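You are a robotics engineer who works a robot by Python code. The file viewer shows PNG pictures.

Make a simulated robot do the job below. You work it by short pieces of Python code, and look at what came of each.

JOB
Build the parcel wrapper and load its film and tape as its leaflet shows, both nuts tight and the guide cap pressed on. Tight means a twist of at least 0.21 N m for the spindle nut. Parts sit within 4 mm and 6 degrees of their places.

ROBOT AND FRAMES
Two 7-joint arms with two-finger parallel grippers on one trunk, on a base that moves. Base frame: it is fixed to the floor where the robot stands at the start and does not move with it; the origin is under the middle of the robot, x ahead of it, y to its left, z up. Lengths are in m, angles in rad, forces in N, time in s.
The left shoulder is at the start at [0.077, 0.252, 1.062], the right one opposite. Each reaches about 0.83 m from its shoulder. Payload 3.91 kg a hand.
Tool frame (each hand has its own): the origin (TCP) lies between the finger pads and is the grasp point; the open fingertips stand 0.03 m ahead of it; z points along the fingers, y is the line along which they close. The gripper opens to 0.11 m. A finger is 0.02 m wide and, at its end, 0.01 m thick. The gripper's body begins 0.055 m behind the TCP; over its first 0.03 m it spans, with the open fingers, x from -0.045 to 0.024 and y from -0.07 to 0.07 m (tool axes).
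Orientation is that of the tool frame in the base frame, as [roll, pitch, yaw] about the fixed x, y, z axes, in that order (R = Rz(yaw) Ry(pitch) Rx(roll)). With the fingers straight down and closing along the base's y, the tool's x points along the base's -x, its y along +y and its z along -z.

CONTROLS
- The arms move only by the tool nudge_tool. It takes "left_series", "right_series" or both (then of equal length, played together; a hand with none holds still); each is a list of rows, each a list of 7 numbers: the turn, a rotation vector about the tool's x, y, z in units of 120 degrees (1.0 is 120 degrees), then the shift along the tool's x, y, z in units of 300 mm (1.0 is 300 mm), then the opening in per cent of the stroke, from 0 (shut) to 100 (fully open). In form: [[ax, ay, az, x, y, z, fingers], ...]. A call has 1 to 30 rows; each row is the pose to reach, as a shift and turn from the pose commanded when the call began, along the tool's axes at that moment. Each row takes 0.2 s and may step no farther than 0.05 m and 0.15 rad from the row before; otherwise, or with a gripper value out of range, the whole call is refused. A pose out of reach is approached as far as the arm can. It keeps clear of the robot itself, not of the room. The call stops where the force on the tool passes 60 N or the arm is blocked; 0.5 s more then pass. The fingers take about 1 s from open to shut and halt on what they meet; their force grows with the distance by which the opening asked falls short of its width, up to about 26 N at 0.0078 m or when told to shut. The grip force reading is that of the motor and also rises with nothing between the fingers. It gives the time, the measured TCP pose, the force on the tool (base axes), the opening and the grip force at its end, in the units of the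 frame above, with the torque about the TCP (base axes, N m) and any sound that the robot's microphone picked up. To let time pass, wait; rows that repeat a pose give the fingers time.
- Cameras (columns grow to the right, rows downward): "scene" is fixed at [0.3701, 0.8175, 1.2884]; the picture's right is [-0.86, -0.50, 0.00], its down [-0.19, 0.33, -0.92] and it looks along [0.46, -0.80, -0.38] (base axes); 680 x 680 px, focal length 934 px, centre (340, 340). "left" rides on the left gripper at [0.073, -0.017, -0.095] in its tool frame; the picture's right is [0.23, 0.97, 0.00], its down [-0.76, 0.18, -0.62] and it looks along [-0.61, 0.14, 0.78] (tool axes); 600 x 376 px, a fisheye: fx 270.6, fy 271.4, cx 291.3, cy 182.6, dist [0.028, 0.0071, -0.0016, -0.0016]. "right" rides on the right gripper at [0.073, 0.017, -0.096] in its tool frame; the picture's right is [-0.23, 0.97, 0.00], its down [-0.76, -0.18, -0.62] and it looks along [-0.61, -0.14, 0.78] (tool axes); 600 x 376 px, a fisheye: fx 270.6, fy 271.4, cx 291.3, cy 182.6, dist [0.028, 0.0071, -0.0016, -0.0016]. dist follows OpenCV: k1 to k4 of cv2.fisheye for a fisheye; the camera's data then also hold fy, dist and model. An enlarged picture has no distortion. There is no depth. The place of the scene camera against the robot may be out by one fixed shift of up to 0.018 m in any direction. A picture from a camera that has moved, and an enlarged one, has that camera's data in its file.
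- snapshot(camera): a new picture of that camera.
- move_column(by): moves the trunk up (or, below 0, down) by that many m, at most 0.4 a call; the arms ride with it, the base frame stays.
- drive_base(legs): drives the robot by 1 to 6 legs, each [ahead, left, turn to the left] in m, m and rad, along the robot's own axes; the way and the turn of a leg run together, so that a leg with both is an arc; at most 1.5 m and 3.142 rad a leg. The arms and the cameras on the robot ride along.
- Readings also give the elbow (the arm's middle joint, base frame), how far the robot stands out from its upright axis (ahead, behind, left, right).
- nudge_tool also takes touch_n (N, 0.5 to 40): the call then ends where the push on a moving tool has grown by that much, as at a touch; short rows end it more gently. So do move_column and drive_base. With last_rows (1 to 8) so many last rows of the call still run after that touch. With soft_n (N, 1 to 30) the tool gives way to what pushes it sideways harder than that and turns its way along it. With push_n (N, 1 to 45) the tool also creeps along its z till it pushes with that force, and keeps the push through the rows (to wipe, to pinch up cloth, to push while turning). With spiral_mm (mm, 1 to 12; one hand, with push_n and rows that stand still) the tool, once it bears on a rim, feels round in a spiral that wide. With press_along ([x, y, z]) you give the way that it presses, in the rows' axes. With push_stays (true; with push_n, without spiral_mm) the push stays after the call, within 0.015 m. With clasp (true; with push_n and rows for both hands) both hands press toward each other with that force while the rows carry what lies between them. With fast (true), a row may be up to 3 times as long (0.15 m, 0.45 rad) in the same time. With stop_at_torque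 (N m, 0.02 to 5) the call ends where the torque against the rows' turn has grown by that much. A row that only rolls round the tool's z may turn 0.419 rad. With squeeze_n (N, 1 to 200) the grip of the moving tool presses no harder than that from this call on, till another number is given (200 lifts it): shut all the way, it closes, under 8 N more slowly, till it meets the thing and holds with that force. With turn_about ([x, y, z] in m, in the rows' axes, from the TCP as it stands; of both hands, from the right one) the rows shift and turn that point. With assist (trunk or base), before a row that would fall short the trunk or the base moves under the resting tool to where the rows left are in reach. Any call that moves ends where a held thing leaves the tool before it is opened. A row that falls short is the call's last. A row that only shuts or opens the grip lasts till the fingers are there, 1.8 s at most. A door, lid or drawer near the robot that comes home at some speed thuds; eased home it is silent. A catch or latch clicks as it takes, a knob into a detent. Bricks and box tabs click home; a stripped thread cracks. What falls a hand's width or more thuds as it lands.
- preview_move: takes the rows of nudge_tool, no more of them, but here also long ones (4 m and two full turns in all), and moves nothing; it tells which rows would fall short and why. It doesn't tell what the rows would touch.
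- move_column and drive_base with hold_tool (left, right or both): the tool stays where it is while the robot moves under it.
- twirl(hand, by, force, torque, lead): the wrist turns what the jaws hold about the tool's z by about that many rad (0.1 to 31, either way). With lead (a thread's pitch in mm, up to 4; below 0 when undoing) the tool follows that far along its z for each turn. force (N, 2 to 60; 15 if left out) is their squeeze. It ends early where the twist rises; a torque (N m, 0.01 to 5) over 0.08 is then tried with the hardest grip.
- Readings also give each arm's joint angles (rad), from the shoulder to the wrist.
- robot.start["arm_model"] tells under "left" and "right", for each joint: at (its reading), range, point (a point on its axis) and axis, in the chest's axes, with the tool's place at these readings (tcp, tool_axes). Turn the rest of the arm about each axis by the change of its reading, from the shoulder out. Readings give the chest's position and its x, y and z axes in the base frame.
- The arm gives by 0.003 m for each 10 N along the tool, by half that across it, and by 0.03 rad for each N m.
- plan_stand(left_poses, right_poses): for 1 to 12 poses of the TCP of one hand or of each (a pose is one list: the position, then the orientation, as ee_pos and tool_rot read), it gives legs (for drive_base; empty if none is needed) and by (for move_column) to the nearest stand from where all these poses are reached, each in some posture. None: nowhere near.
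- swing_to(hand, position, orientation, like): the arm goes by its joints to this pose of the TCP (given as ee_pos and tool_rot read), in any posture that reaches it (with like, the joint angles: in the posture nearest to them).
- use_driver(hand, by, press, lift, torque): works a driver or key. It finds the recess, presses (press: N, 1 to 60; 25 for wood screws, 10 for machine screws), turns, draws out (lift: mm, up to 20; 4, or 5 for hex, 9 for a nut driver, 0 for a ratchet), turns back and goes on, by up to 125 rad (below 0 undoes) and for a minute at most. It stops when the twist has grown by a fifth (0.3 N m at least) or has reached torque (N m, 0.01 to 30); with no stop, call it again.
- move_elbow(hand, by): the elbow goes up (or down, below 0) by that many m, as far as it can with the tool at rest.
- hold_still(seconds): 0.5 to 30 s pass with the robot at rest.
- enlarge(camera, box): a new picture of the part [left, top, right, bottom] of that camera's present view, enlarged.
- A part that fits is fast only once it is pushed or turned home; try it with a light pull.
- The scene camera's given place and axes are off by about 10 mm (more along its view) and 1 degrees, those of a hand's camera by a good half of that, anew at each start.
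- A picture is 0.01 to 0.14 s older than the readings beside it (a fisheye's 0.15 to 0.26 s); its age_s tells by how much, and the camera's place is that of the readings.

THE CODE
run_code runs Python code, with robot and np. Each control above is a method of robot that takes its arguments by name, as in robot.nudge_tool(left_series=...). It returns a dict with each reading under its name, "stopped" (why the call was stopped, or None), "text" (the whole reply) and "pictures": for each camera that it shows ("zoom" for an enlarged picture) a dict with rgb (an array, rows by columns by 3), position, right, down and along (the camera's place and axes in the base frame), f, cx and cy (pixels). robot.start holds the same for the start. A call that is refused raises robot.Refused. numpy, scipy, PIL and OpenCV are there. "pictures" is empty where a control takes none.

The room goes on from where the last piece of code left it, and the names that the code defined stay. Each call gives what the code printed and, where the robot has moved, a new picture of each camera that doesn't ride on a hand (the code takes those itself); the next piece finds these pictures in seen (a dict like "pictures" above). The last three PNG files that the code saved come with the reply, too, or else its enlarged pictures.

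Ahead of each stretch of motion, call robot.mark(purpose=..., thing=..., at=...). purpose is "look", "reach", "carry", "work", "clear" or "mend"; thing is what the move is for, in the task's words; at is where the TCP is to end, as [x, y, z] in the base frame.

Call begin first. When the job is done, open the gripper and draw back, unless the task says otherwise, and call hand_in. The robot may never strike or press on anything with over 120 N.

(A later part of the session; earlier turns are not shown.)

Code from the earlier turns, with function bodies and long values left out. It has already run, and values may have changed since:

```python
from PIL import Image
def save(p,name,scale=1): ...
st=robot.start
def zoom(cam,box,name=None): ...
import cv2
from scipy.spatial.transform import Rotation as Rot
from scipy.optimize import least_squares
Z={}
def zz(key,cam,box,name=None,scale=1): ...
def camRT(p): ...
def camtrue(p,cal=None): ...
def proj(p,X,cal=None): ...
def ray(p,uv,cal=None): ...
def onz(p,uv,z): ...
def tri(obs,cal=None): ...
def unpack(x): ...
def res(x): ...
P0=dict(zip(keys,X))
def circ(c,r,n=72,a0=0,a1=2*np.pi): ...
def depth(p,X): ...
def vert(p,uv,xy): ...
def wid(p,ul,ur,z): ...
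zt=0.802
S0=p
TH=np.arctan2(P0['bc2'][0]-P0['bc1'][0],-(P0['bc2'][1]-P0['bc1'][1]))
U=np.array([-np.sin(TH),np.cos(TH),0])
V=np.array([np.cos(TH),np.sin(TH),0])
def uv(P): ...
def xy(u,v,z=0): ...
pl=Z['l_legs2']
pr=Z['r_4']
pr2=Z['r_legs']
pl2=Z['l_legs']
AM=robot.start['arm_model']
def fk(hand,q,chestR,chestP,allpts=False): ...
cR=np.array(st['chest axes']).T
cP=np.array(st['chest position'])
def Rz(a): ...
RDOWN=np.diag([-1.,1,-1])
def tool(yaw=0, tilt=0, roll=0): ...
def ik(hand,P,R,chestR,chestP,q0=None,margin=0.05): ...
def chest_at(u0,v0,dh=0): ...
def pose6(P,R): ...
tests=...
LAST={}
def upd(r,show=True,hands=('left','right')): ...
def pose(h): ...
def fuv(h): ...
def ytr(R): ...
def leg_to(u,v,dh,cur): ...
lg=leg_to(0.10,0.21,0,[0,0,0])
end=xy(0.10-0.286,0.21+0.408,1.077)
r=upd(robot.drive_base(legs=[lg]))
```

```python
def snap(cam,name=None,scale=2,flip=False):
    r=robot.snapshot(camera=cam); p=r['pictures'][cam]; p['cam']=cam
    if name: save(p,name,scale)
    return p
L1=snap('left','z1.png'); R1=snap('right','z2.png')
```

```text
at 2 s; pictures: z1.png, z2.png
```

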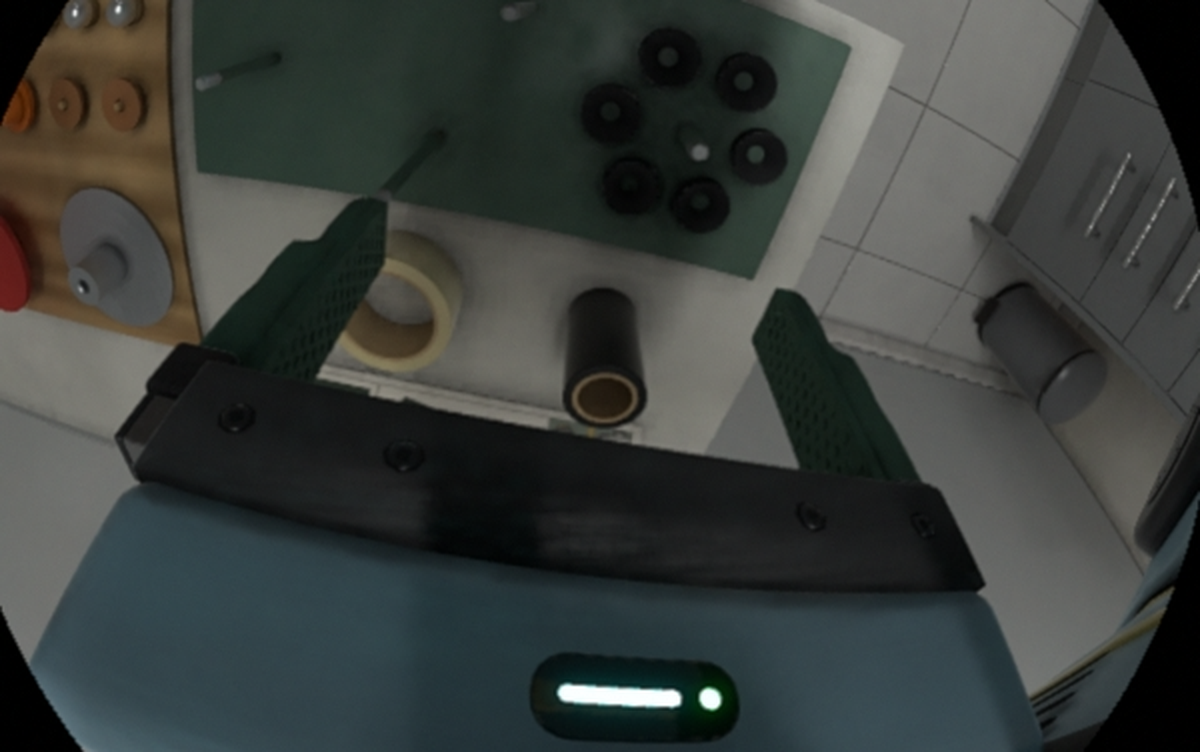

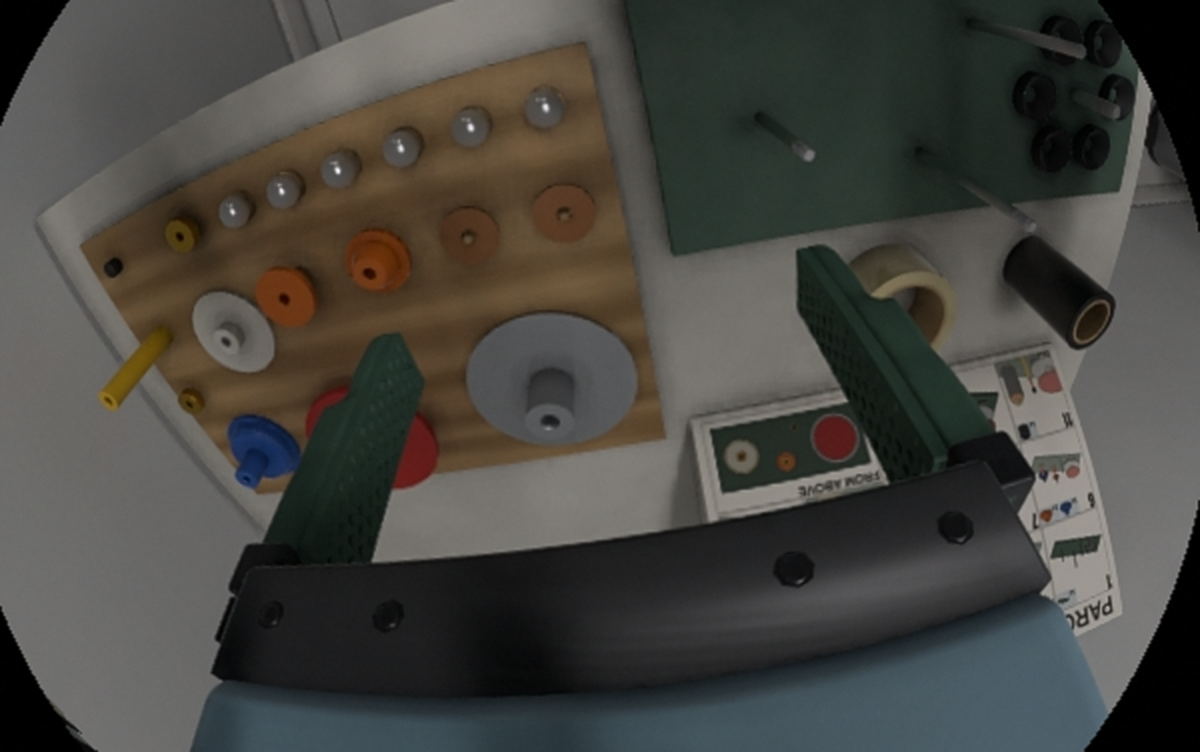

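```python
import time
def prep(p):
    if 'g' not in p:
        im=np.sqrt(np.asarray(p['rgb'],np.float32)+4)
        im=cv2.GaussianBlur(im,(0,0),1.2)
        p['g']=(cv2.Sobel(im,cv2.CV_32F,1,0,ksize=3)/8,cv2.Sobel(im,cv2.CV_32F,0,1,ksize=3)/8)
    return p['g']
def gsamp(p,Q,N):
    gx,gy=prep(p); sh=Q.shape[:-1]
    mx=(Q[...,0]-0.5).astype(np.float32).reshape(sh[0],-1); my=(Q[...,1]-0.5).astype(np.float32).reshape(sh[0],-1)
    a=cv2.remap(gx,mx,my,cv2.INTER_LINEAR).reshape(sh+(3,)); b=cv2.remap(gy,mx,my,cv2.INTER_LINEAR).reshape(sh+(3,))
    return np.linalg.norm(a*N[...,0:1]+b*N[...,1:2],axis=-1)
def curve(p,c,r,kind,ang,ax=None):
    c=np.array(c,float)
    t=camtrue(p)[1]
    if kind=='sphere':
        d=c-t; L=np.linalg.norm(d); d/=L; e1=np.cross(d,[0,0,1.]);e1/=np.linalg.norm(e1); e2=np.cross(d,e1)
        rr=r*np.sqrt(1-(r/L)**2); cc=c-d*r*r/L
        return cc+rr*(np.outer(np.cos(ang),e1)+np.outer(np.sin(ang),e2))
    n=np.array([0,0,1.]) if ax is None else ax
    e1=c-t; e1=e1-n*(e1@n); e1/=np.linalg.norm(e1); e2=np.cross(n,e1)   # angle 0 = far side
    return c+r*(np.outer(np.cos(ang),e1)+np.outer(np.sin(ang),e2))
def normals(p,c,r,kind,ang):
    Q=proj(p,curve(p,c,r,kind,ang)); Q2=proj(p,curve(p,c,r,kind,ang+1e-3)); T=Q2-Q; T/=np.linalg.norm(T,axis=1)[:,None]
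    return Q,np.c_[T[:,1],-T[:,0]]
def fitc(p,c,r,kind='circle',search=0.004,ang=None,fixr=False,mask=None):
    c=np.array(c,float); ang=np.linspace(-np.pi,np.pi,120,endpoint=False) if ang is None else ang
    H,W=p['rgb'].shape[:2]
    Q,N=normals(p,c,r,kind,ang)
    ok=(Q[:,0]>3)&(Q[:,0]<W-3)&(Q[:,1]>3)&(Q[:,1]<H-3)
    if mask is not None: ok&=mask(Q)
    if ok.sum()<15: return None
    ang=ang[ok];Q=Q[ok];N=N[ok]
    ppm=p['f']/depth(p,c); S=max(2,search*ppm); stp=max(1,S/22)
    g=np.arange(-S,S+1e-6,stp); D=np.array([(a,b) for a in g for b in g]); best=None
    c2=proj(p,c)[0]
    for sc in ([1.] if fixr else [0.97,0.985,1,1.015,1.03]):
        Qs=c2+(Q-c2)*sc
        G=gsamp(p,Qs[None]+D[:,None],np.broadcast_to(N,(len(D),)+N.shape)); s=np.sqrt(np.minimum(G,0.5)).mean(1); i=s.argmax()
        if best is None or s[i]>best[0]: best=(s[i],D[i],sc)
    c=onz(p,c2+best[1],c[2]); r0=r; r=r*best[2]
    for w in (3+stp,3,2.5):
        Q,N=normals(p,c,r,kind,ang); tt=np.arange(-w,w+.01,.25)
        G=gsamp(p,Q[:,None]+N[:,None]*tt[None,:,None],np.broadcast_to(N[:,None],(len(Q),len(tt),2)))
        i=G.argmax(1); gm=G.max(1); good=(i>0)&(i<len(tt)-1)&(gm>0.035)
        if good.sum()<12: return None
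        E=(Q+N*tt[i][:,None])[good]; Ng=N[good]; ag=ang[good]; wt=np.sqrt(np.minimum(gm[good],0.25)/0.25)
        def f(x): return wt*((proj(p,curve(p,[x[0],x[1],c[2]],r0 if fixr else x[2],kind,ag))-E)*Ng).sum(1)
        s=least_squares(f,[c[0],c[1],r],x_scale=1e-3,loss='cauchy',f_scale=0.6); c=np.array([s.x[0],s.x[1],c[2]]); r=r0 if fixr else s.x[2]
    e=np.abs(s.fun/wt); inl=(e<1.2).sum()/len(ang)
    return dict(c=c,r=r,uv=proj(p,c)[0],inl=inl,E=E,Q=proj(p,curve(p,c,r,kind,ang)),p=p,ppm=ppm,cov=len(ang)/120)
def zoomat(cam,P,half,base=None):
    base=base or snap(cam)
    P=np.array(P,float); t=camtrue(base)[1]; d=P-t; d/=np.linalg.norm(d); e1=np.cross(d,[0.01,0,1.]);e1/=np.linalg.norm(e1); e2=np.cross(d,e1)
    a=np.linspace(0,6.28,16); Q=proj(base,P+half*(np.outer(np.cos(a),e1)+np.outer(np.sin(a),e2)))
    H,W=base['rgb'].shape[:2]; c=proj(base,P)[0]
    if not(0<c[0]<W and 0<c[1]<H) or depth(base,P)<=0: return None
    lo=Q.min(0);hi=Q.max(0); m=(lo+hi)/2; h=max((hi-lo).max()/2,(30 if cam!='scene' else 50))
    box=[int(max(0,m[0]-h)),int(max(0,m[1]-h)),int(min(W,m[0]+h)),int(min(H,m[1]+h))]
    p=robot.enlarge(camera=cam,box=box)['pictures']['zoom']; p['cam']=cam; return p
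def tile(f,label,size=300,pad=1.35,gain=1.0):
    p=f['p']; Q=f['Q']; m=f['uv']; h=max(np.abs(Q-m).max()*pad,18); s=size/(2*h)
    M=np.array([[s,0,-(m[0]-0.5-h)*s-0.5],[0,s,-(m[1]-0.5-h)*s-0.5]])
    im=cv2.warpAffine(np.ascontiguousarray(p['rgb']).astype(np.uint8),M,(size,size),flags=cv2.INTER_CUBIC)
    im=(255*(im/255.)**0.7).astype(np.uint8)
    for q in Q[::3]:
        x=(q-m+h)*s; cv2.circle(im,(int(x[0]),int(x[1])),1,(0,255,0),-1)
    cv2.circle(im,(size//2,size//2),2,(255,0,255),-1)
    cv2.putText(im,label,(3,14),0,0.45,(255,255,0),1); return im
def montage(ts,name,cols=5):
    if not ts: return
    s=ts[0].shape[0]; rows=(len(ts)+cols-1)//cols; im=np.zeros((rows*s,min(cols,len(ts))*s,3),np.uint8)
    for i,t in enumerate(ts): im[i//cols*s:(i//cols+1)*s,i%cols*s:(i%cols+1)*s]=t
    Image.fromarray(im).save(name)
F={}
def feat(k,c,r,kind='circle'): F[k]=dict(c=np.array(c,float),r=r,kind=kind)
for i in range(6): feat('b%d'%(i+1),xy(-0.2104-i*0.0496,0.5987,0.8213),0.0125,'sphere')
feat('w1',xy(-0.2200,0.673,0.8217),0.022);feat('w2',xy(-0.2853,0.673,0.8217),0.022)
feat('coneL',P0['coneL'],0.013);feat('coneU',P0['coneU'],0.026)
feat('greyD',[0.8639,-0.0768,0.8123],0.075);feat('greyH',[0.8639,-0.0768,0.8586],0.02)
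feat('red',[0.906,-0.2443,0.846],0.065);feat('whiteH',P0['white'],0.014);feat('whiteD',np.r_[P0['white'][:2],0.8123],0.045)
feat('blueH',[0.9503,-0.3964,0.8611],0.014);feat('yel',P0['yel'],0.011)
feat('nutA',P0['nutA'],0.0148);feat('nutB',P0['nutB'],0.0148)
feat('film',[0.7317,0.3684,0.9004],0.019);feat('tape',[0.7739,0.2137,0.85],0.05)
for i in range(6): feat('cup%d'%i,xy(0.2081+0.05*np.cos(i*np.pi/3),0.6315+0.05*np.sin(i*np.pi/3),0.814),0.006)
OBS=[]   # (view, feature, picture, uv, sigma_px)
def measure(view,cam,keys,name,pics=None,search=0.005,cols=5,size=280):
    base=None if pics else snap(cam); out={}; ts=[]
    for k in keys:
        f=F[k]
        if pics:
            p=pics[k]
        else: p=zoomat(cam,f['c'],f['r']*1.15+search+0.002,base)
        if p is None: continue
        o=fitc(p,f['c'],f['r'],f['kind'],search)
        if o is None: print(k,'none'); continue
        o['view']=view;o['k']=k; out[k]=o
        print(k,'d(mm)',(uv(o['c']-f['c'])[:2]*1000).round(1),'r %.2f inl %.2f cov %.2f ppmm %.1f'%(o['r']*1000,o['inl'],o['cov'],o['ppm']/1000))
        ts.append(tile(o,k,size))
    montage(ts,name,cols); return out
t0=time.time()
mR1=measure('R1','right',['b1','b2','b3','b4','b5','b6','w1','w2','coneL','coneU','greyD','greyH','whiteH','whiteD','blueH','yel','nutA','nutB','film','red'],'z1.png')
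mL1=measure('L1','left',['cup%d'%i for i in range(6)]+['film','tape','w1','w2','greyD','greyH','b1','b2'],'z2.png')
print(time.time()-t0)
```

```text
b1 d(mm) [2.7 5.2] r 12.99 inl 0.62 cov 1.00 ppmm 6.6
b2 d(mm) [3.1 5.5] r 13.34 inl 0.65 cov 1.00 ppmm 6.4
b3 d(mm) [1.8 6.2] r 12.39 inl 0.90 cov 1.00 ppmm 6.1
b4 d(mm) [1.5 6. ] r 12.35 inl 0.82 cov 1.00 ppmm 5.6
b5 d(mm) [1.1 6. ] r 12.35 inl 0.88 cov 1.00 ppmm 5.0
b6 d(mm) [0.5 5.8] r 12.32 inl 0.84 cov 1.00 ppmm 4.4
w1 d(mm) [4.3 6.5] r 21.79 inl 0.21 cov 1.00 ppmm 6.2
w2 d(mm) [2.  5.4] r 22.97 inl 0.71 cov 1.00 ppmm 6.1
coneL d(mm) [1.3 6.8] r 12.98 inl 0.87 cov 1.00 ppmm 6.0
coneU d(mm) [0.5 6.4] r 25.95 inl 0.96 cov 1.00 ppmm 5.0
greyD d(mm) [-0.1  8.1] r 74.76 inl 1.00 cov 1.00 ppmm 3.2
greyH d(mm) [0.6 6.7] r 19.80 inl 1.00 cov 1.00 ppmm 5.2
whiteH d(mm) [-0.6  6.5] r 14.00 inl 1.00 cov 1.00 ppmm 4.1
whiteD d(mm) [-0.3  6.4] r 45.04 inl 1.00 cov 1.00 ppmm 3.7
blueH d(mm) [-3.1  7.5] r 13.94 inl 0.95 cov 1.00 ppmm 3.5
yel d(mm) [-2.1  6.9] r 11.00 inl 0.95 cov 1.00 ppmm 3.3
nutA d(mm) [-0.1  5.7] r 14.65 inl 0.77 cov 1.00 ppmm 3.7
nutB d(mm) [-0.4  6.7] r 14.70 inl 0.86 cov 1.00 ppmm 3.2
film d(mm) [-1.9  5.3] r 20.04 inl 0.58 cov 1.00 ppmm 3.1
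red d(mm) [-1.4  7.8] r 64.58 inl 0.64 cov 1.00 ppmm 3.2
cup0 d(mm) [4.8 4.4] r 5.93 inl 1.00 cov 1.00 ppmm 6.2
cup1 d(mm) [4.6 5.1] r 5.66 inl 0.54 cov 1.00 ppmm 6.3
cup2 d(mm) [-4.7  0.3] r 5.80 inl 0.45 cov 1.00 ppmm 6.4
cup3 d(mm) [2.5 5.1] r 6.06 inl 1.00 cov 1.00 ppmm 6.6
cup4 d(mm) [2.9 3.9] r 6.03 inl 1.00 cov 1.00 ppmm 6.9
cup5 d(mm) [4.  3.6] r 6.00 inl 1.00 cov 1.00 ppmm 5.9
film d(mm) [-0.5  3.7] r 18.52 inl 1.00 cov 1.00 ppmm 6.3
tape d(mm) [-2.6  5.2] r 49.93 inl 0.65 cov 1.00 ppmm 4.2
w1 d(mm) [ 6.3 -5.8] r 21.90 inl 0.32 cov 1.00 ppmm 2.9
w2 d(mm) [3.3 5.9] r 21.77 inl 1.00 cov 1.00 ppmm 1.4
greyD d(mm) [0.9 6.5] r 74.52 inl 0.91 cov 1.00 ppmm 1.6
greyH d(mm) [3.  5.2] r 19.80 inl 0.98 cov 1.00 ppmm 2.9
b1 d(mm) [4.  1.8] r 13.26 inl 0.47 cov 1.00 ppmm 1.8
b2 d(mm) [0.1 3. ] r 12.31 inl 0.44 cov 1.00 ppmm 1.9
50.822429895401
at 2 s; pictures: z1.png, z2.png
```

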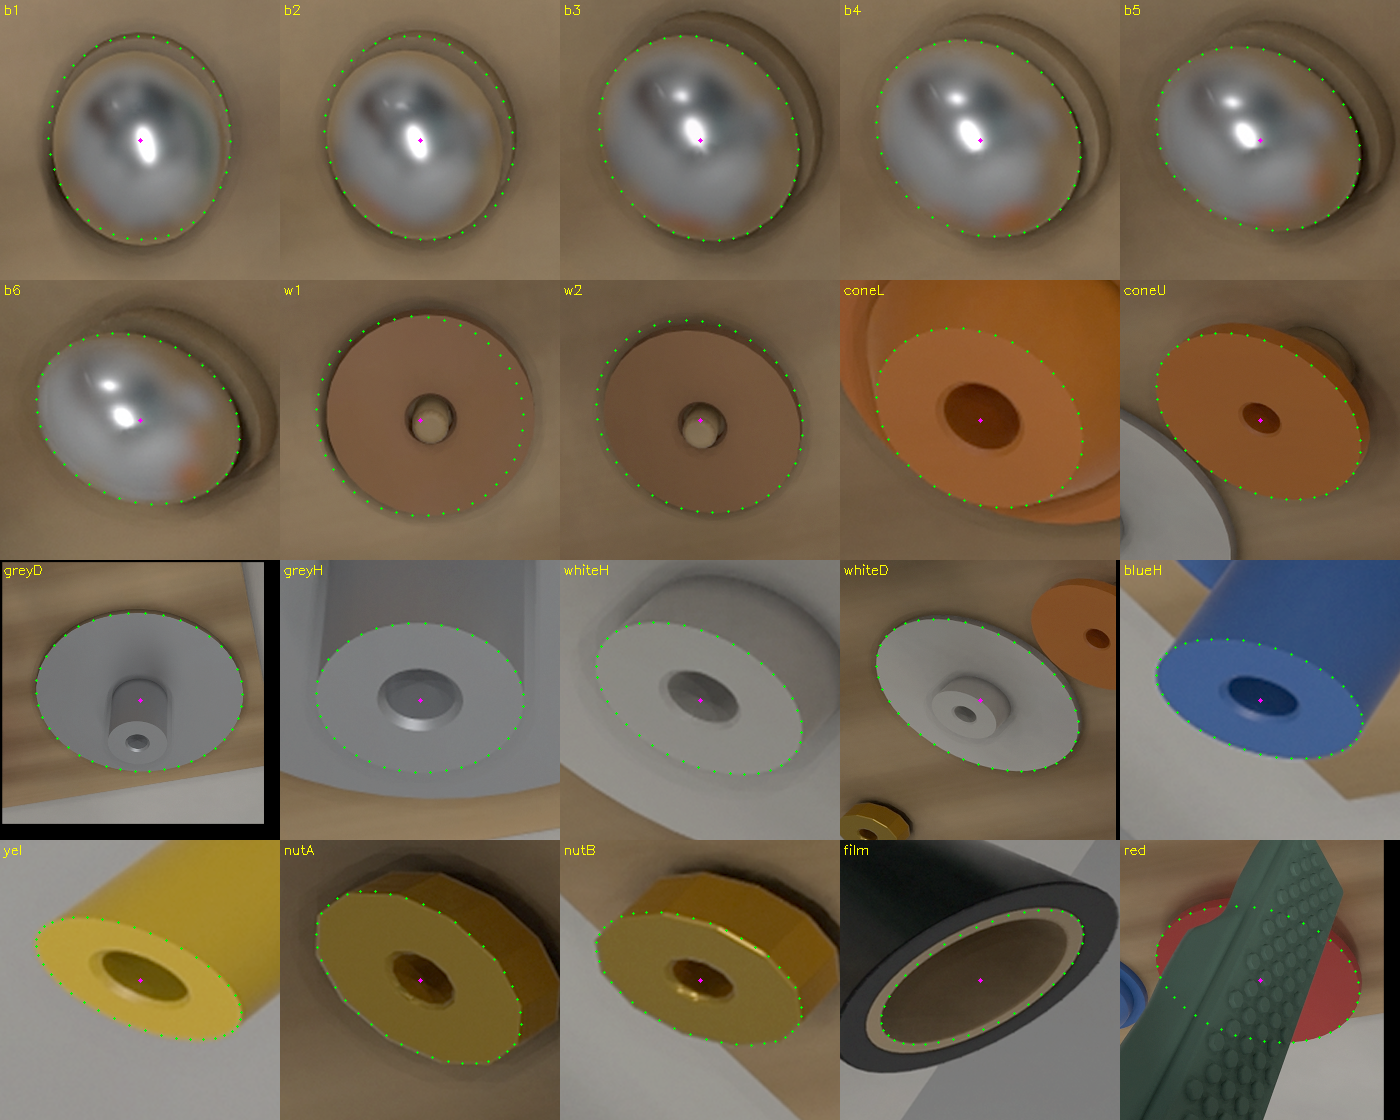

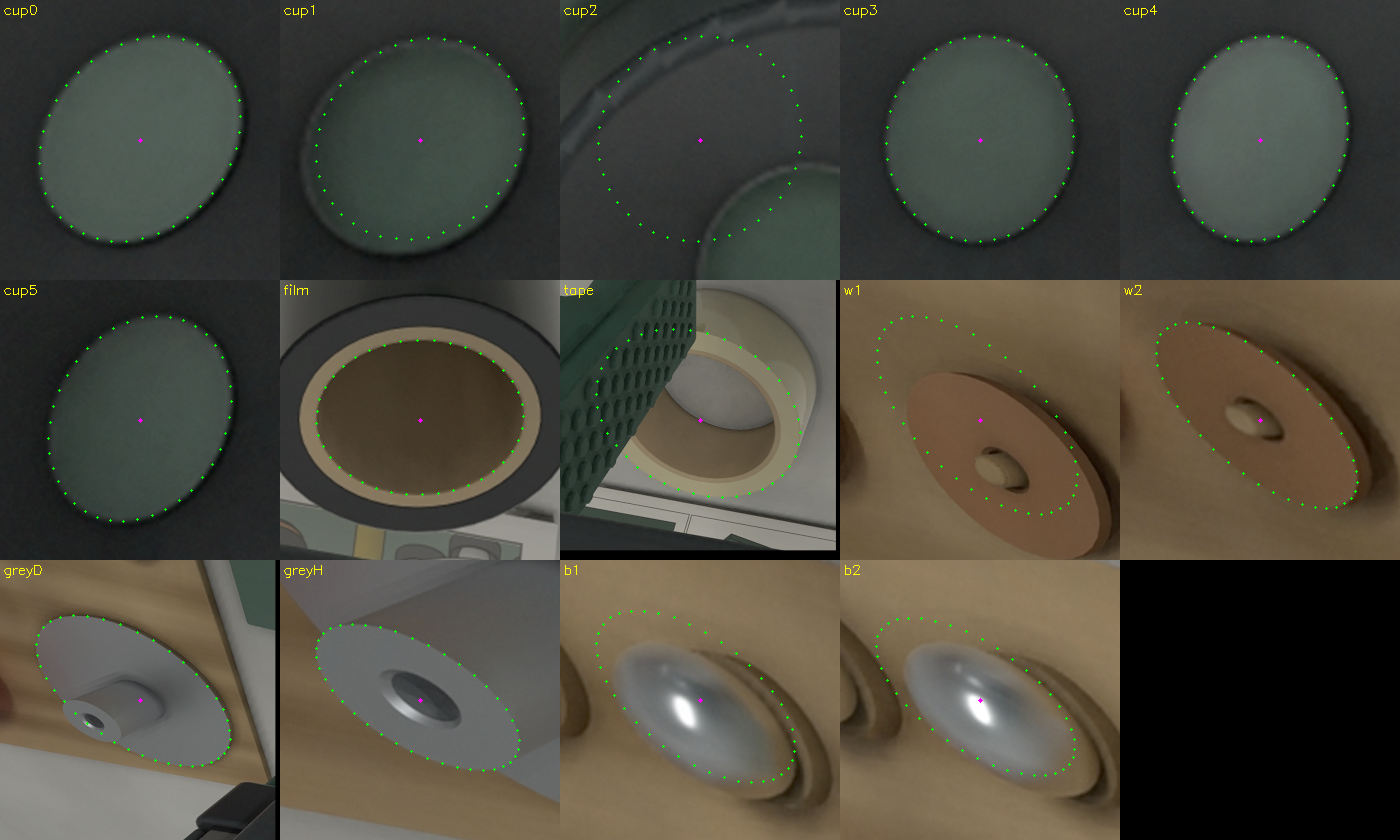

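```python
def fitpin(p,c,r,z0,z1,search=0.005):
    # vertical rod: returns two picture points on its axis
    c=np.array(c[:2],float); t=camtrue(p)[1]; H,W=p['rgb'].shape[:2]
    zs=np.linspace(z0,z1,60)
    def sides(c,r,dz=0):
        d=c-t[:2]; d=d/np.linalg.norm(d); n=np.array([-d[1],d[0]])
        return [proj(p,np.c_[np.tile(c+s*r*n,(len(zs),1)),zs+dz]) for s in(-1,1)]
    d=c-t[:2]; d/=np.linalg.norm(d); n=np.array([-d[1],d[0]])
    A=proj(p,np.c_[np.tile(c,(len(zs),1)),zs]); ok=(A[:,0]>5)&(A[:,0]<W-5)&(A[:,1]>5)&(A[:,1]<H-5)
    if ok.sum()<10: return None
    zs=zs[ok]; A=A[ok]; T=A[-1]-A[0]; T/=np.linalg.norm(T); N=np.array([T[1],-T[0]])
    best=None; w=np.linspace(0,1,len(zs))[:,None]; Q0=sides(c,r); ppm=p['f']/depth(p,np.r_[c,zs.mean()]); S=search*ppm
    for a in np.arange(-S,S,1.):
        bs=np.arange(-6,6.1,1.)
        Q=np.array([np.r_[Q0[0]+N*(a+b*(w-.5)),Q0[1]+N*(a+b*(w-.5))] for b in bs])
        s=np.sqrt(np.minimum(gsamp(p,Q,np.broadcast_to(N,Q.shape)),.5)).mean(1); i=s.argmax()
        if best is None or s[i]>best[0]: best=(s[i],a,bs[i])
    off=best[1]+best[2]*(w[:,0]-.5); tt=np.arange(-3,3.01,.25); lines=[];E=[];inl=[]
    for Q in Q0:
        Q=Q+N*off[:,None]; G=gsamp(p,Q[:,None]+N*tt[None,:,None],np.broadcast_to(N,(len(Q),len(tt),2))); i=G.argmax(1); good=(i>0)&(i<len(tt)-1)&(G.max(1)>0.03)
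        if good.sum()<6: return None
        s=least_squares(lambda x:(x[0]+x[1]*(w[good,0]-.5)-tt[i][good])*np.sqrt(np.minimum(G.max(1)[good],.25)/.25),[0,0],loss='cauchy',f_scale=.5)
        lines.append(Q+N*(s.x[0]+s.x[1]*(w-.5))); inl.append((np.abs(s.fun)<1).sum()/len(Q))
    M=(lines[0]+lines[1])/2; i0,i1=len(M)//6,len(M)*5//6
    rr=np.linalg.norm(lines[0]-lines[1],axis=1).mean()/np.linalg.norm(Q0[0]-Q0[1],axis=1).mean()*r
    cc=onz(p,M[len(M)//2],zs[len(M)//2]); lat=(cc[:2]-c)@n
    return dict(p=p,uv=M[len(M)//2],ax=M[[i0,i1]],Q=np.r_[lines[0],lines[1]],r=rr,inl=min(inl),cov=len(zs)/60,ppm=ppm,lat=lat,n=n,c=np.r_[c+lat*n,z1])
def measure(view,cam,keys,name,pics=None,search=0.004,cols=5,size=280,shift=(0,0,0),quiet=False):
    base=None if pics else snap(cam); out={}; ts=[]
    for k in keys:
        f=F[k]; c=f['c']+np.array(shift)
        if f['kind']=='pin':
            z0=f.get('z0',0.816); z1=c[2]-0.003
            p=pics[k] if pics else zoomat(cam,np.r_[c[:2],(z0+z1)/2],(z1-z0)/2*0.8+0.012,base)
            if p is None: continue
            o=fitpin(p,c,f['r'],z0,z1,search)
        else:
            p=pics[k] if pics else zoomat(cam,c,f['r']*1.15+search+0.002,base)
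            if p is None: continue
            o=fitc(p,c,f['r'],f['kind'],search,fixr=f.get('fixr',False))
        if o is None: print(k,'none'); continue
        o['view']=view;o['k']=k; out[k]=o
        if not quiet: print(k,'d(mm)',(uv(o['c']-f['c'])[:2]*1000).round(1),'r %.2f inl %.2f cov %.2f ppmm %.1f'%(o['r']*1000,o['inl'],o['cov'],o['ppm']/1000))
        ts.append(tile(o,k,size))
    montage(ts,name,cols); return out
F['w1']['c']=xy(-0.2140,0.673,0.8217)
for k in F:
    if k[0]=='b' and k[1].isdigit(): F[k]['fixr']=True; F[k]['r']=0.0124
F['film']['r']=0.0217; F['film']['fixr']=False
feat('pinT',P0['tapeT'],0.004,'pin');feat('pinF',P0['filmT'],0.004,'pin');feat('pinG',np.r_[P0['guideB'][:2],0.9244],0.0037,'pin');feat('pinC',P0['ctrT'],0.006,'pin')
pics={k:o['p'] for k,o in mR1.items()}
sh=xy(0.0015,0.006)
mR1.update(measure('R1','right',['b1','b2','w2','film'],'z1.png',pics=pics,search=0.0025,shift=sh))
mR1.update(measure('R1','right',['w1','pinT','pinF','pinG','pinC','cup2','cup3','tape'],'z2.png',search=0.004,shift=sh))
sh=xy(0.0035,0.005)
mL1.update(measure('L1','left',['cup1','cup2','film','w1','b1','pinT','pinF','pinG','pinC','coneL'],'z3.png',search=0.004,shift=sh))
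```

```text
b1 d(mm) [2.3 6.4] r 12.40 inl 0.95 cov 1.00 ppmm 6.5
b2 d(mm) [2.1 6.2] r 12.40 inl 1.00 cov 1.00 ppmm 6.3
w2 d(mm) [2.1 6.7] r 21.85 inl 0.93 cov 1.00 ppmm 6.0
film d(mm) [-2.1  5.2] r 20.04 inl 0.58 cov 1.00 ppmm 3.1
w1 d(mm) [0.6 6.8] r 21.84 inl 0.94 cov 1.00 ppmm 6.2
pinT d(mm) [2.1 5.3] r 3.87 inl 0.85 cov 1.00 ppmm 5.4
pinF d(mm) [1.6 5.8] r 3.89 inl 0.78 cov 1.00 ppmm 2.9
pinG d(mm) [1.4 6.5] r 3.93 inl 0.95 cov 1.00 ppmm 1.7
pinC d(mm) [1.5 6.2] r 5.83 inl 0.83 cov 1.00 ppmm 1.4
cup2 d(mm) [2.1 7.6] r 6.07 inl 0.67 cov 1.00 ppmm 3.0
cup3 d(mm) [0.8 6.1] r 6.62 inl 0.59 cov 1.00 ppmm 3.1
tape d(mm) [-2.6  2.6] r 48.20 inl 0.23 cov 1.00 ppmm 3.6
cup1 d(mm) [4.4 5.6] r 6.09 inl 1.00 cov 1.00 ppmm 6.2
cup2 d(mm) [3.3 5.9] r 6.15 inl 1.00 cov 1.00 ppmm 6.4
film d(mm) [-0.5  3.8] r 21.54 inl 1.00 cov 1.00 ppmm 6.2
w1 d(mm) [1.5 5.8] r 21.76 inl 0.98 cov 1.00 ppmm 3.0
b1 d(mm) [4.5 7.1] r 12.40 inl 0.48 cov 1.00 ppmm 1.8
pinT d(mm) [3.6 5.3] r 4.03 inl 0.70 cov 1.00 ppmm 4.1
pinF d(mm) [3.5 5. ] r 3.85 inl 0.78 cov 1.00 ppmm 4.1
pinG d(mm) [3.6 5.2] r 3.91 inl 0.68 cov 1.00 ppmm 5.4
pinC d(mm) [3.7 4.7] r 5.87 inl 0.70 cov 1.00 ppmm 6.9
at 2 s; pictures: z1.png, z2.png, z3.png
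```

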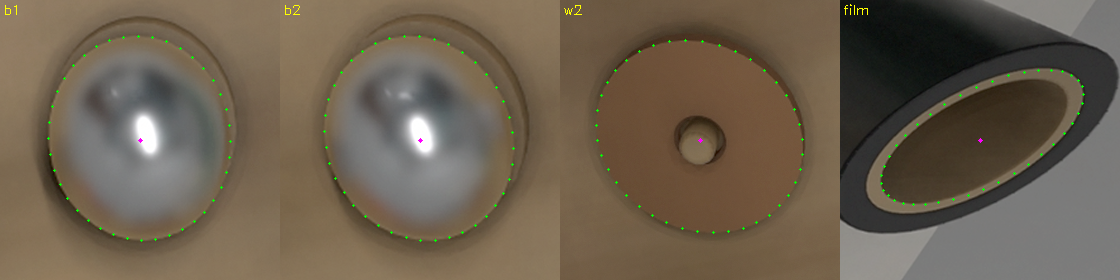

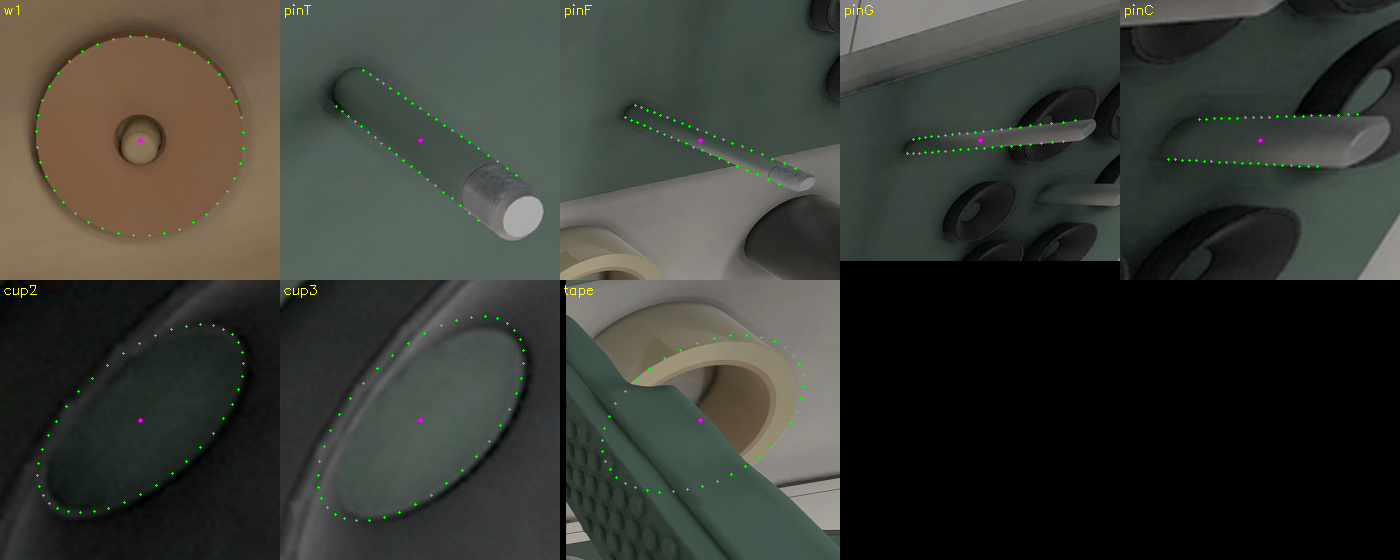

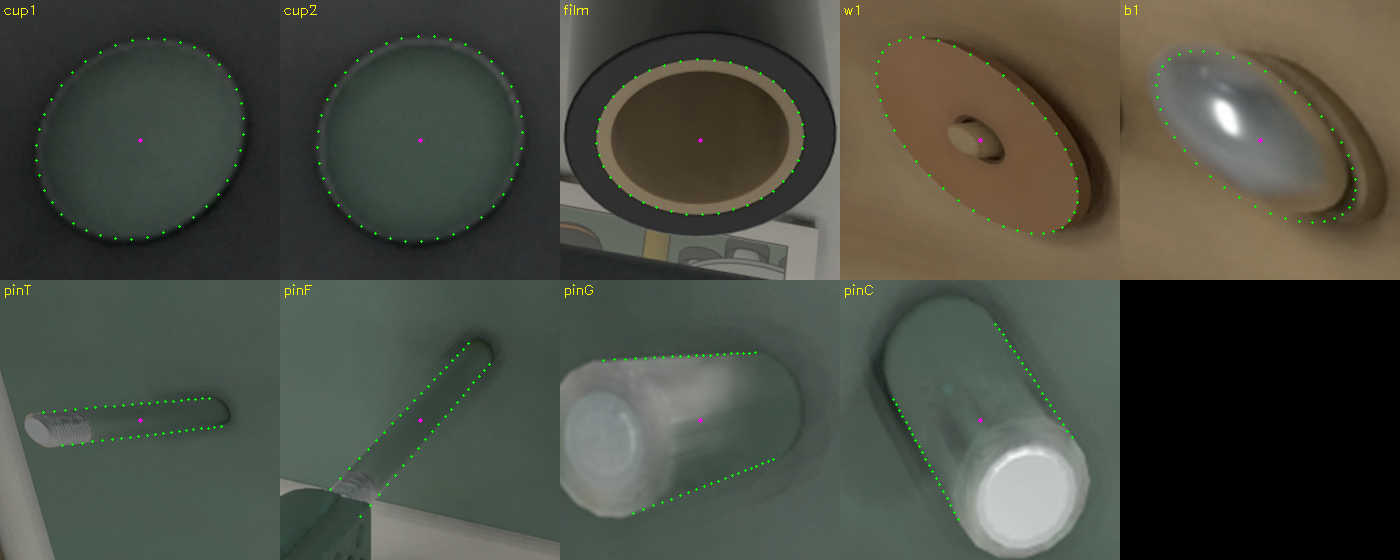

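```python
feat('topT',P0['tapeT'],0.0029);feat('topF',P0['filmT'],0.0029);feat('topC',P0['ctrT'],0.0047)
for k in('topT','topF','topC'):F[k]['fixr']=True
ps={**{k:Z['s_b1'] for k in['b1','b2','b3','b4','b5','b6','w1','w2','coneL','coneU']},**{k:Z['s_b2'] for k in['whiteH','whiteD','yel','nutA','nutB']},'greyD':Z['s_b4'],'greyH':Z['s_b4'],'red':Z['s_b3'],'blueH':Z['s_b3'],'film':Z['s_rolls'],'tape':Z['s_rolls'],'pinT':Z['s_plate1'],'pinF':Z['s_plate1'],'topT':Z['s_plate1'],'topF':Z['s_plate1'],'pinG':Z['s_plate2'],'topC':Z['s_plate2'],'pinC':Z['s_plate2'],'cup2':Z['s_plate2']}
mS0=measure('S0','scene',list(ps),'z1.png',pics=ps,search=0.0015,cols=8,size=190)
ps={**{k:Z['r_3'] for k in['b3','b4','b5','b6','w2','coneL','coneU']},'whiteH':Z['r_1'],'whiteD':Z['r_1'],'nutA':Z['r_2'],'pinT':Z['r_4'],'pinF':Z['r_4'],'pinG':Z['r_4']}
mR0=measure('R0','right',list(ps),'z2.png',pics=ps,search=0.002,cols=7,size=200)
ps={'b1':Z['l_4'],'b5':Z['l_3'],'b6':Z['l_3'],'nutA':Z['l_3'],'yel':Z['l_3'],'cup4':Z['l_1'],'cup5':Z['l_1'],'cup0':Z['l_1'],'topC':Z['l_1'],'pinT':Z['l_2'],'pinF':Z['l_2']}
mL0=measure('L0','left',list(ps),'z3.png',pics=ps,search=0.002,cols=7,size=200)
```

```text
b1 d(mm) [0.5 0. ] r 12.40 inl 0.74 cov 1.00 ppmm 4.3
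b2 d(mm) [0.5 0. ] r 12.40 inl 0.80 cov 1.00 ppmm 4.1
b3 d(mm) [ 0.4 -0. ] r 12.40 inl 0.78 cov 1.00 ppmm 3.9
b4 d(mm) [ 0.4 -0. ] r 12.40 inl 0.79 cov 1.00 ppmm 3.8
b5 d(mm) [ 0.3 -0.1] r 12.40 inl 0.77 cov 1.00 ppmm 3.6
b6 d(mm) [ 0.2 -0.1] r 12.40 inl 0.81 cov 1.00 ppmm 3.5
w1 d(mm) [-2.1  0.2] r 21.79 inl 0.75 cov 1.00 ppmm 4.2
w2 d(mm) [-0.4  0.2] r 21.78 inl 0.88 cov 1.00 ppmm 3.9
coneL d(mm) [-0.5  0.1] r 12.90 inl 0.97 cov 1.00 ppmm 3.7
coneU d(mm) [-0.1 -0.1] r 25.67 inl 0.97 cov 1.00 ppmm 3.5
whiteH d(mm) [-0.6 -0.1] r 13.86 inl 0.89 cov 1.00 ppmm 3.0
whiteD d(mm) [ 0.3 -0.2] r 44.64 inl 0.70 cov 1.00 ppmm 3.0
yel d(mm) [ 0.3 -0.2] r 10.78 inl 0.97 cov 1.00 ppmm 2.9
nutA d(mm) [0.9 0.1] r 14.58 inl 0.82 cov 1.00 ppmm 3.1
nutB d(mm) [ 2.  -0.3] r 14.60 inl 0.91 cov 1.00 ppmm 2.8
greyD d(mm) [-2.9  0.8] r 74.40 inl 0.90 cov 1.00 ppmm 3.8
greyH d(mm) [ 0.8 -0.2] r 19.79 inl 1.00 cov 1.00 ppmm 3.9
red d(mm) [-0.8  0.3] r 64.40 inl 0.88 cov 1.00 ppmm 3.6
blueH d(mm) [ 0.9 -0.2] r 13.80 inl 0.94 cov 1.00 ppmm 3.3
film d(mm) [-0.3  0.2] r 21.76 inl 1.00 cov 1.00 ppmm 4.0
tape d(mm) [-2.   0.8] r 50.14 inl 0.95 cov 1.00 ppmm 3.2
pinT d(mm) [-0.  -0.1] r 3.94 inl 0.98 cov 1.00 ppmm 3.3
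pinF d(mm) [0.  0.1] r 3.91 inl 0.97 cov 1.00 ppmm 3.8
topT d(mm) [-2.1  0.2] r 2.90 inl 0.93 cov 1.00 ppmm 3.4
topF d(mm) [-1.4  0.4] r 2.90 inl 0.86 cov 1.00 ppmm 3.9
pinG d(mm) [0. 0.] r 3.96 inl 0.87 cov 1.00 ppmm 3.5
topC d(mm) [0.4 0.1] r 4.70 inl 0.90 cov 1.00 ppmm 3.9
pinC d(mm) [0.  0.1] r 5.89 inl 0.81 cov 0.80 ppmm 3.9
cup2 d(mm) [1.6 1.1] r 5.89 inl 0.88 cov 1.00 ppmm 3.6
b3 d(mm) [-0.2  0.7] r 12.40 inl 0.79 cov 1.00 ppmm 2.5
b4 d(mm) [ 0.9 -2.5] r 12.40 inl 0.42 cov 1.00 ppmm 2.4
b5 d(mm) [-0.3  0.9] r 12.40 inl 0.61 cov 1.00 ppmm 2.3
b6 d(mm) [-0.2  0.6] r 12.40 inl 0.59 cov 1.00 ppmm 2.3
w2 d(mm) [0.1 0.9] r 21.76 inl 0.93 cov 1.00 ppmm 2.3
coneL d(mm) [-0.1  0.8] r 12.82 inl 0.97 cov 1.00 ppmm 2.3
coneU d(mm) [-0.3  0.6] r 25.66 inl 0.98 cov 1.00 ppmm 2.2
whiteH d(mm) [-0.3  0.8] r 13.66 inl 1.00 cov 1.00 ppmm 1.0
whiteD d(mm) [-0.2  0.6] r 44.70 inl 1.00 cov 1.00 ppmm 1.0
nutA d(mm) [-0.   0.4] r 14.50 inl 0.92 cov 1.00 ppmm 2.9
pinT d(mm) [-0.2  0.1] r 3.79 inl 0.73 cov 1.00 ppmm 0.7
pinF d(mm) [-1.   0.9] r 4.28 inl 0.70 cov 1.00 ppmm 0.8
pinG d(mm) [-0.6  0.9] r 3.88 inl 0.75 cov 1.00 ppmm 0.9
b1 d(mm) [ 0.4 -1.2] r 12.40 inl 0.46 cov 1.00 ppmm 3.4
b5 d(mm) [-1.1  1.4] r 12.40 inl 0.57 cov 1.00 ppmm 1.6
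b6 d(mm) [-0.1  0.5] r 12.40 inl 0.62 cov 1.00 ppmm 1.6
nutA d(mm) [0.2 0.3] r 14.56 inl 0.92 cov 1.00 ppmm 1.6
yel d(mm) [-0.9  1.1] r 10.76 inl 0.94 cov 1.00 ppmm 1.7
cup4 d(mm) [-1.4 -1.5] r 5.81 inl 0.88 cov 1.00 ppmm 2.6
cup5 d(mm) [-0.4 -1.9] r 5.83 inl 0.77 cov 1.00 ppmm 2.6
cup0 d(mm) [ 0.2 -1.1] r 5.81 inl 0.88 cov 1.00 ppmm 2.5
topC d(mm) [0.4 0.2] r 4.70 inl 0.88 cov 1.00 ppmm 2.7
pinT d(mm) [0.1 0. ] r 3.86 inl 0.82 cov 1.00 ppmm 2.3
pinF d(mm) [-0.2  0.1] r 3.77 inl 0.54 cov 0.93 ppmm 2.3
at 2 s; pictures: z1.png, z2.png, z3.png
```

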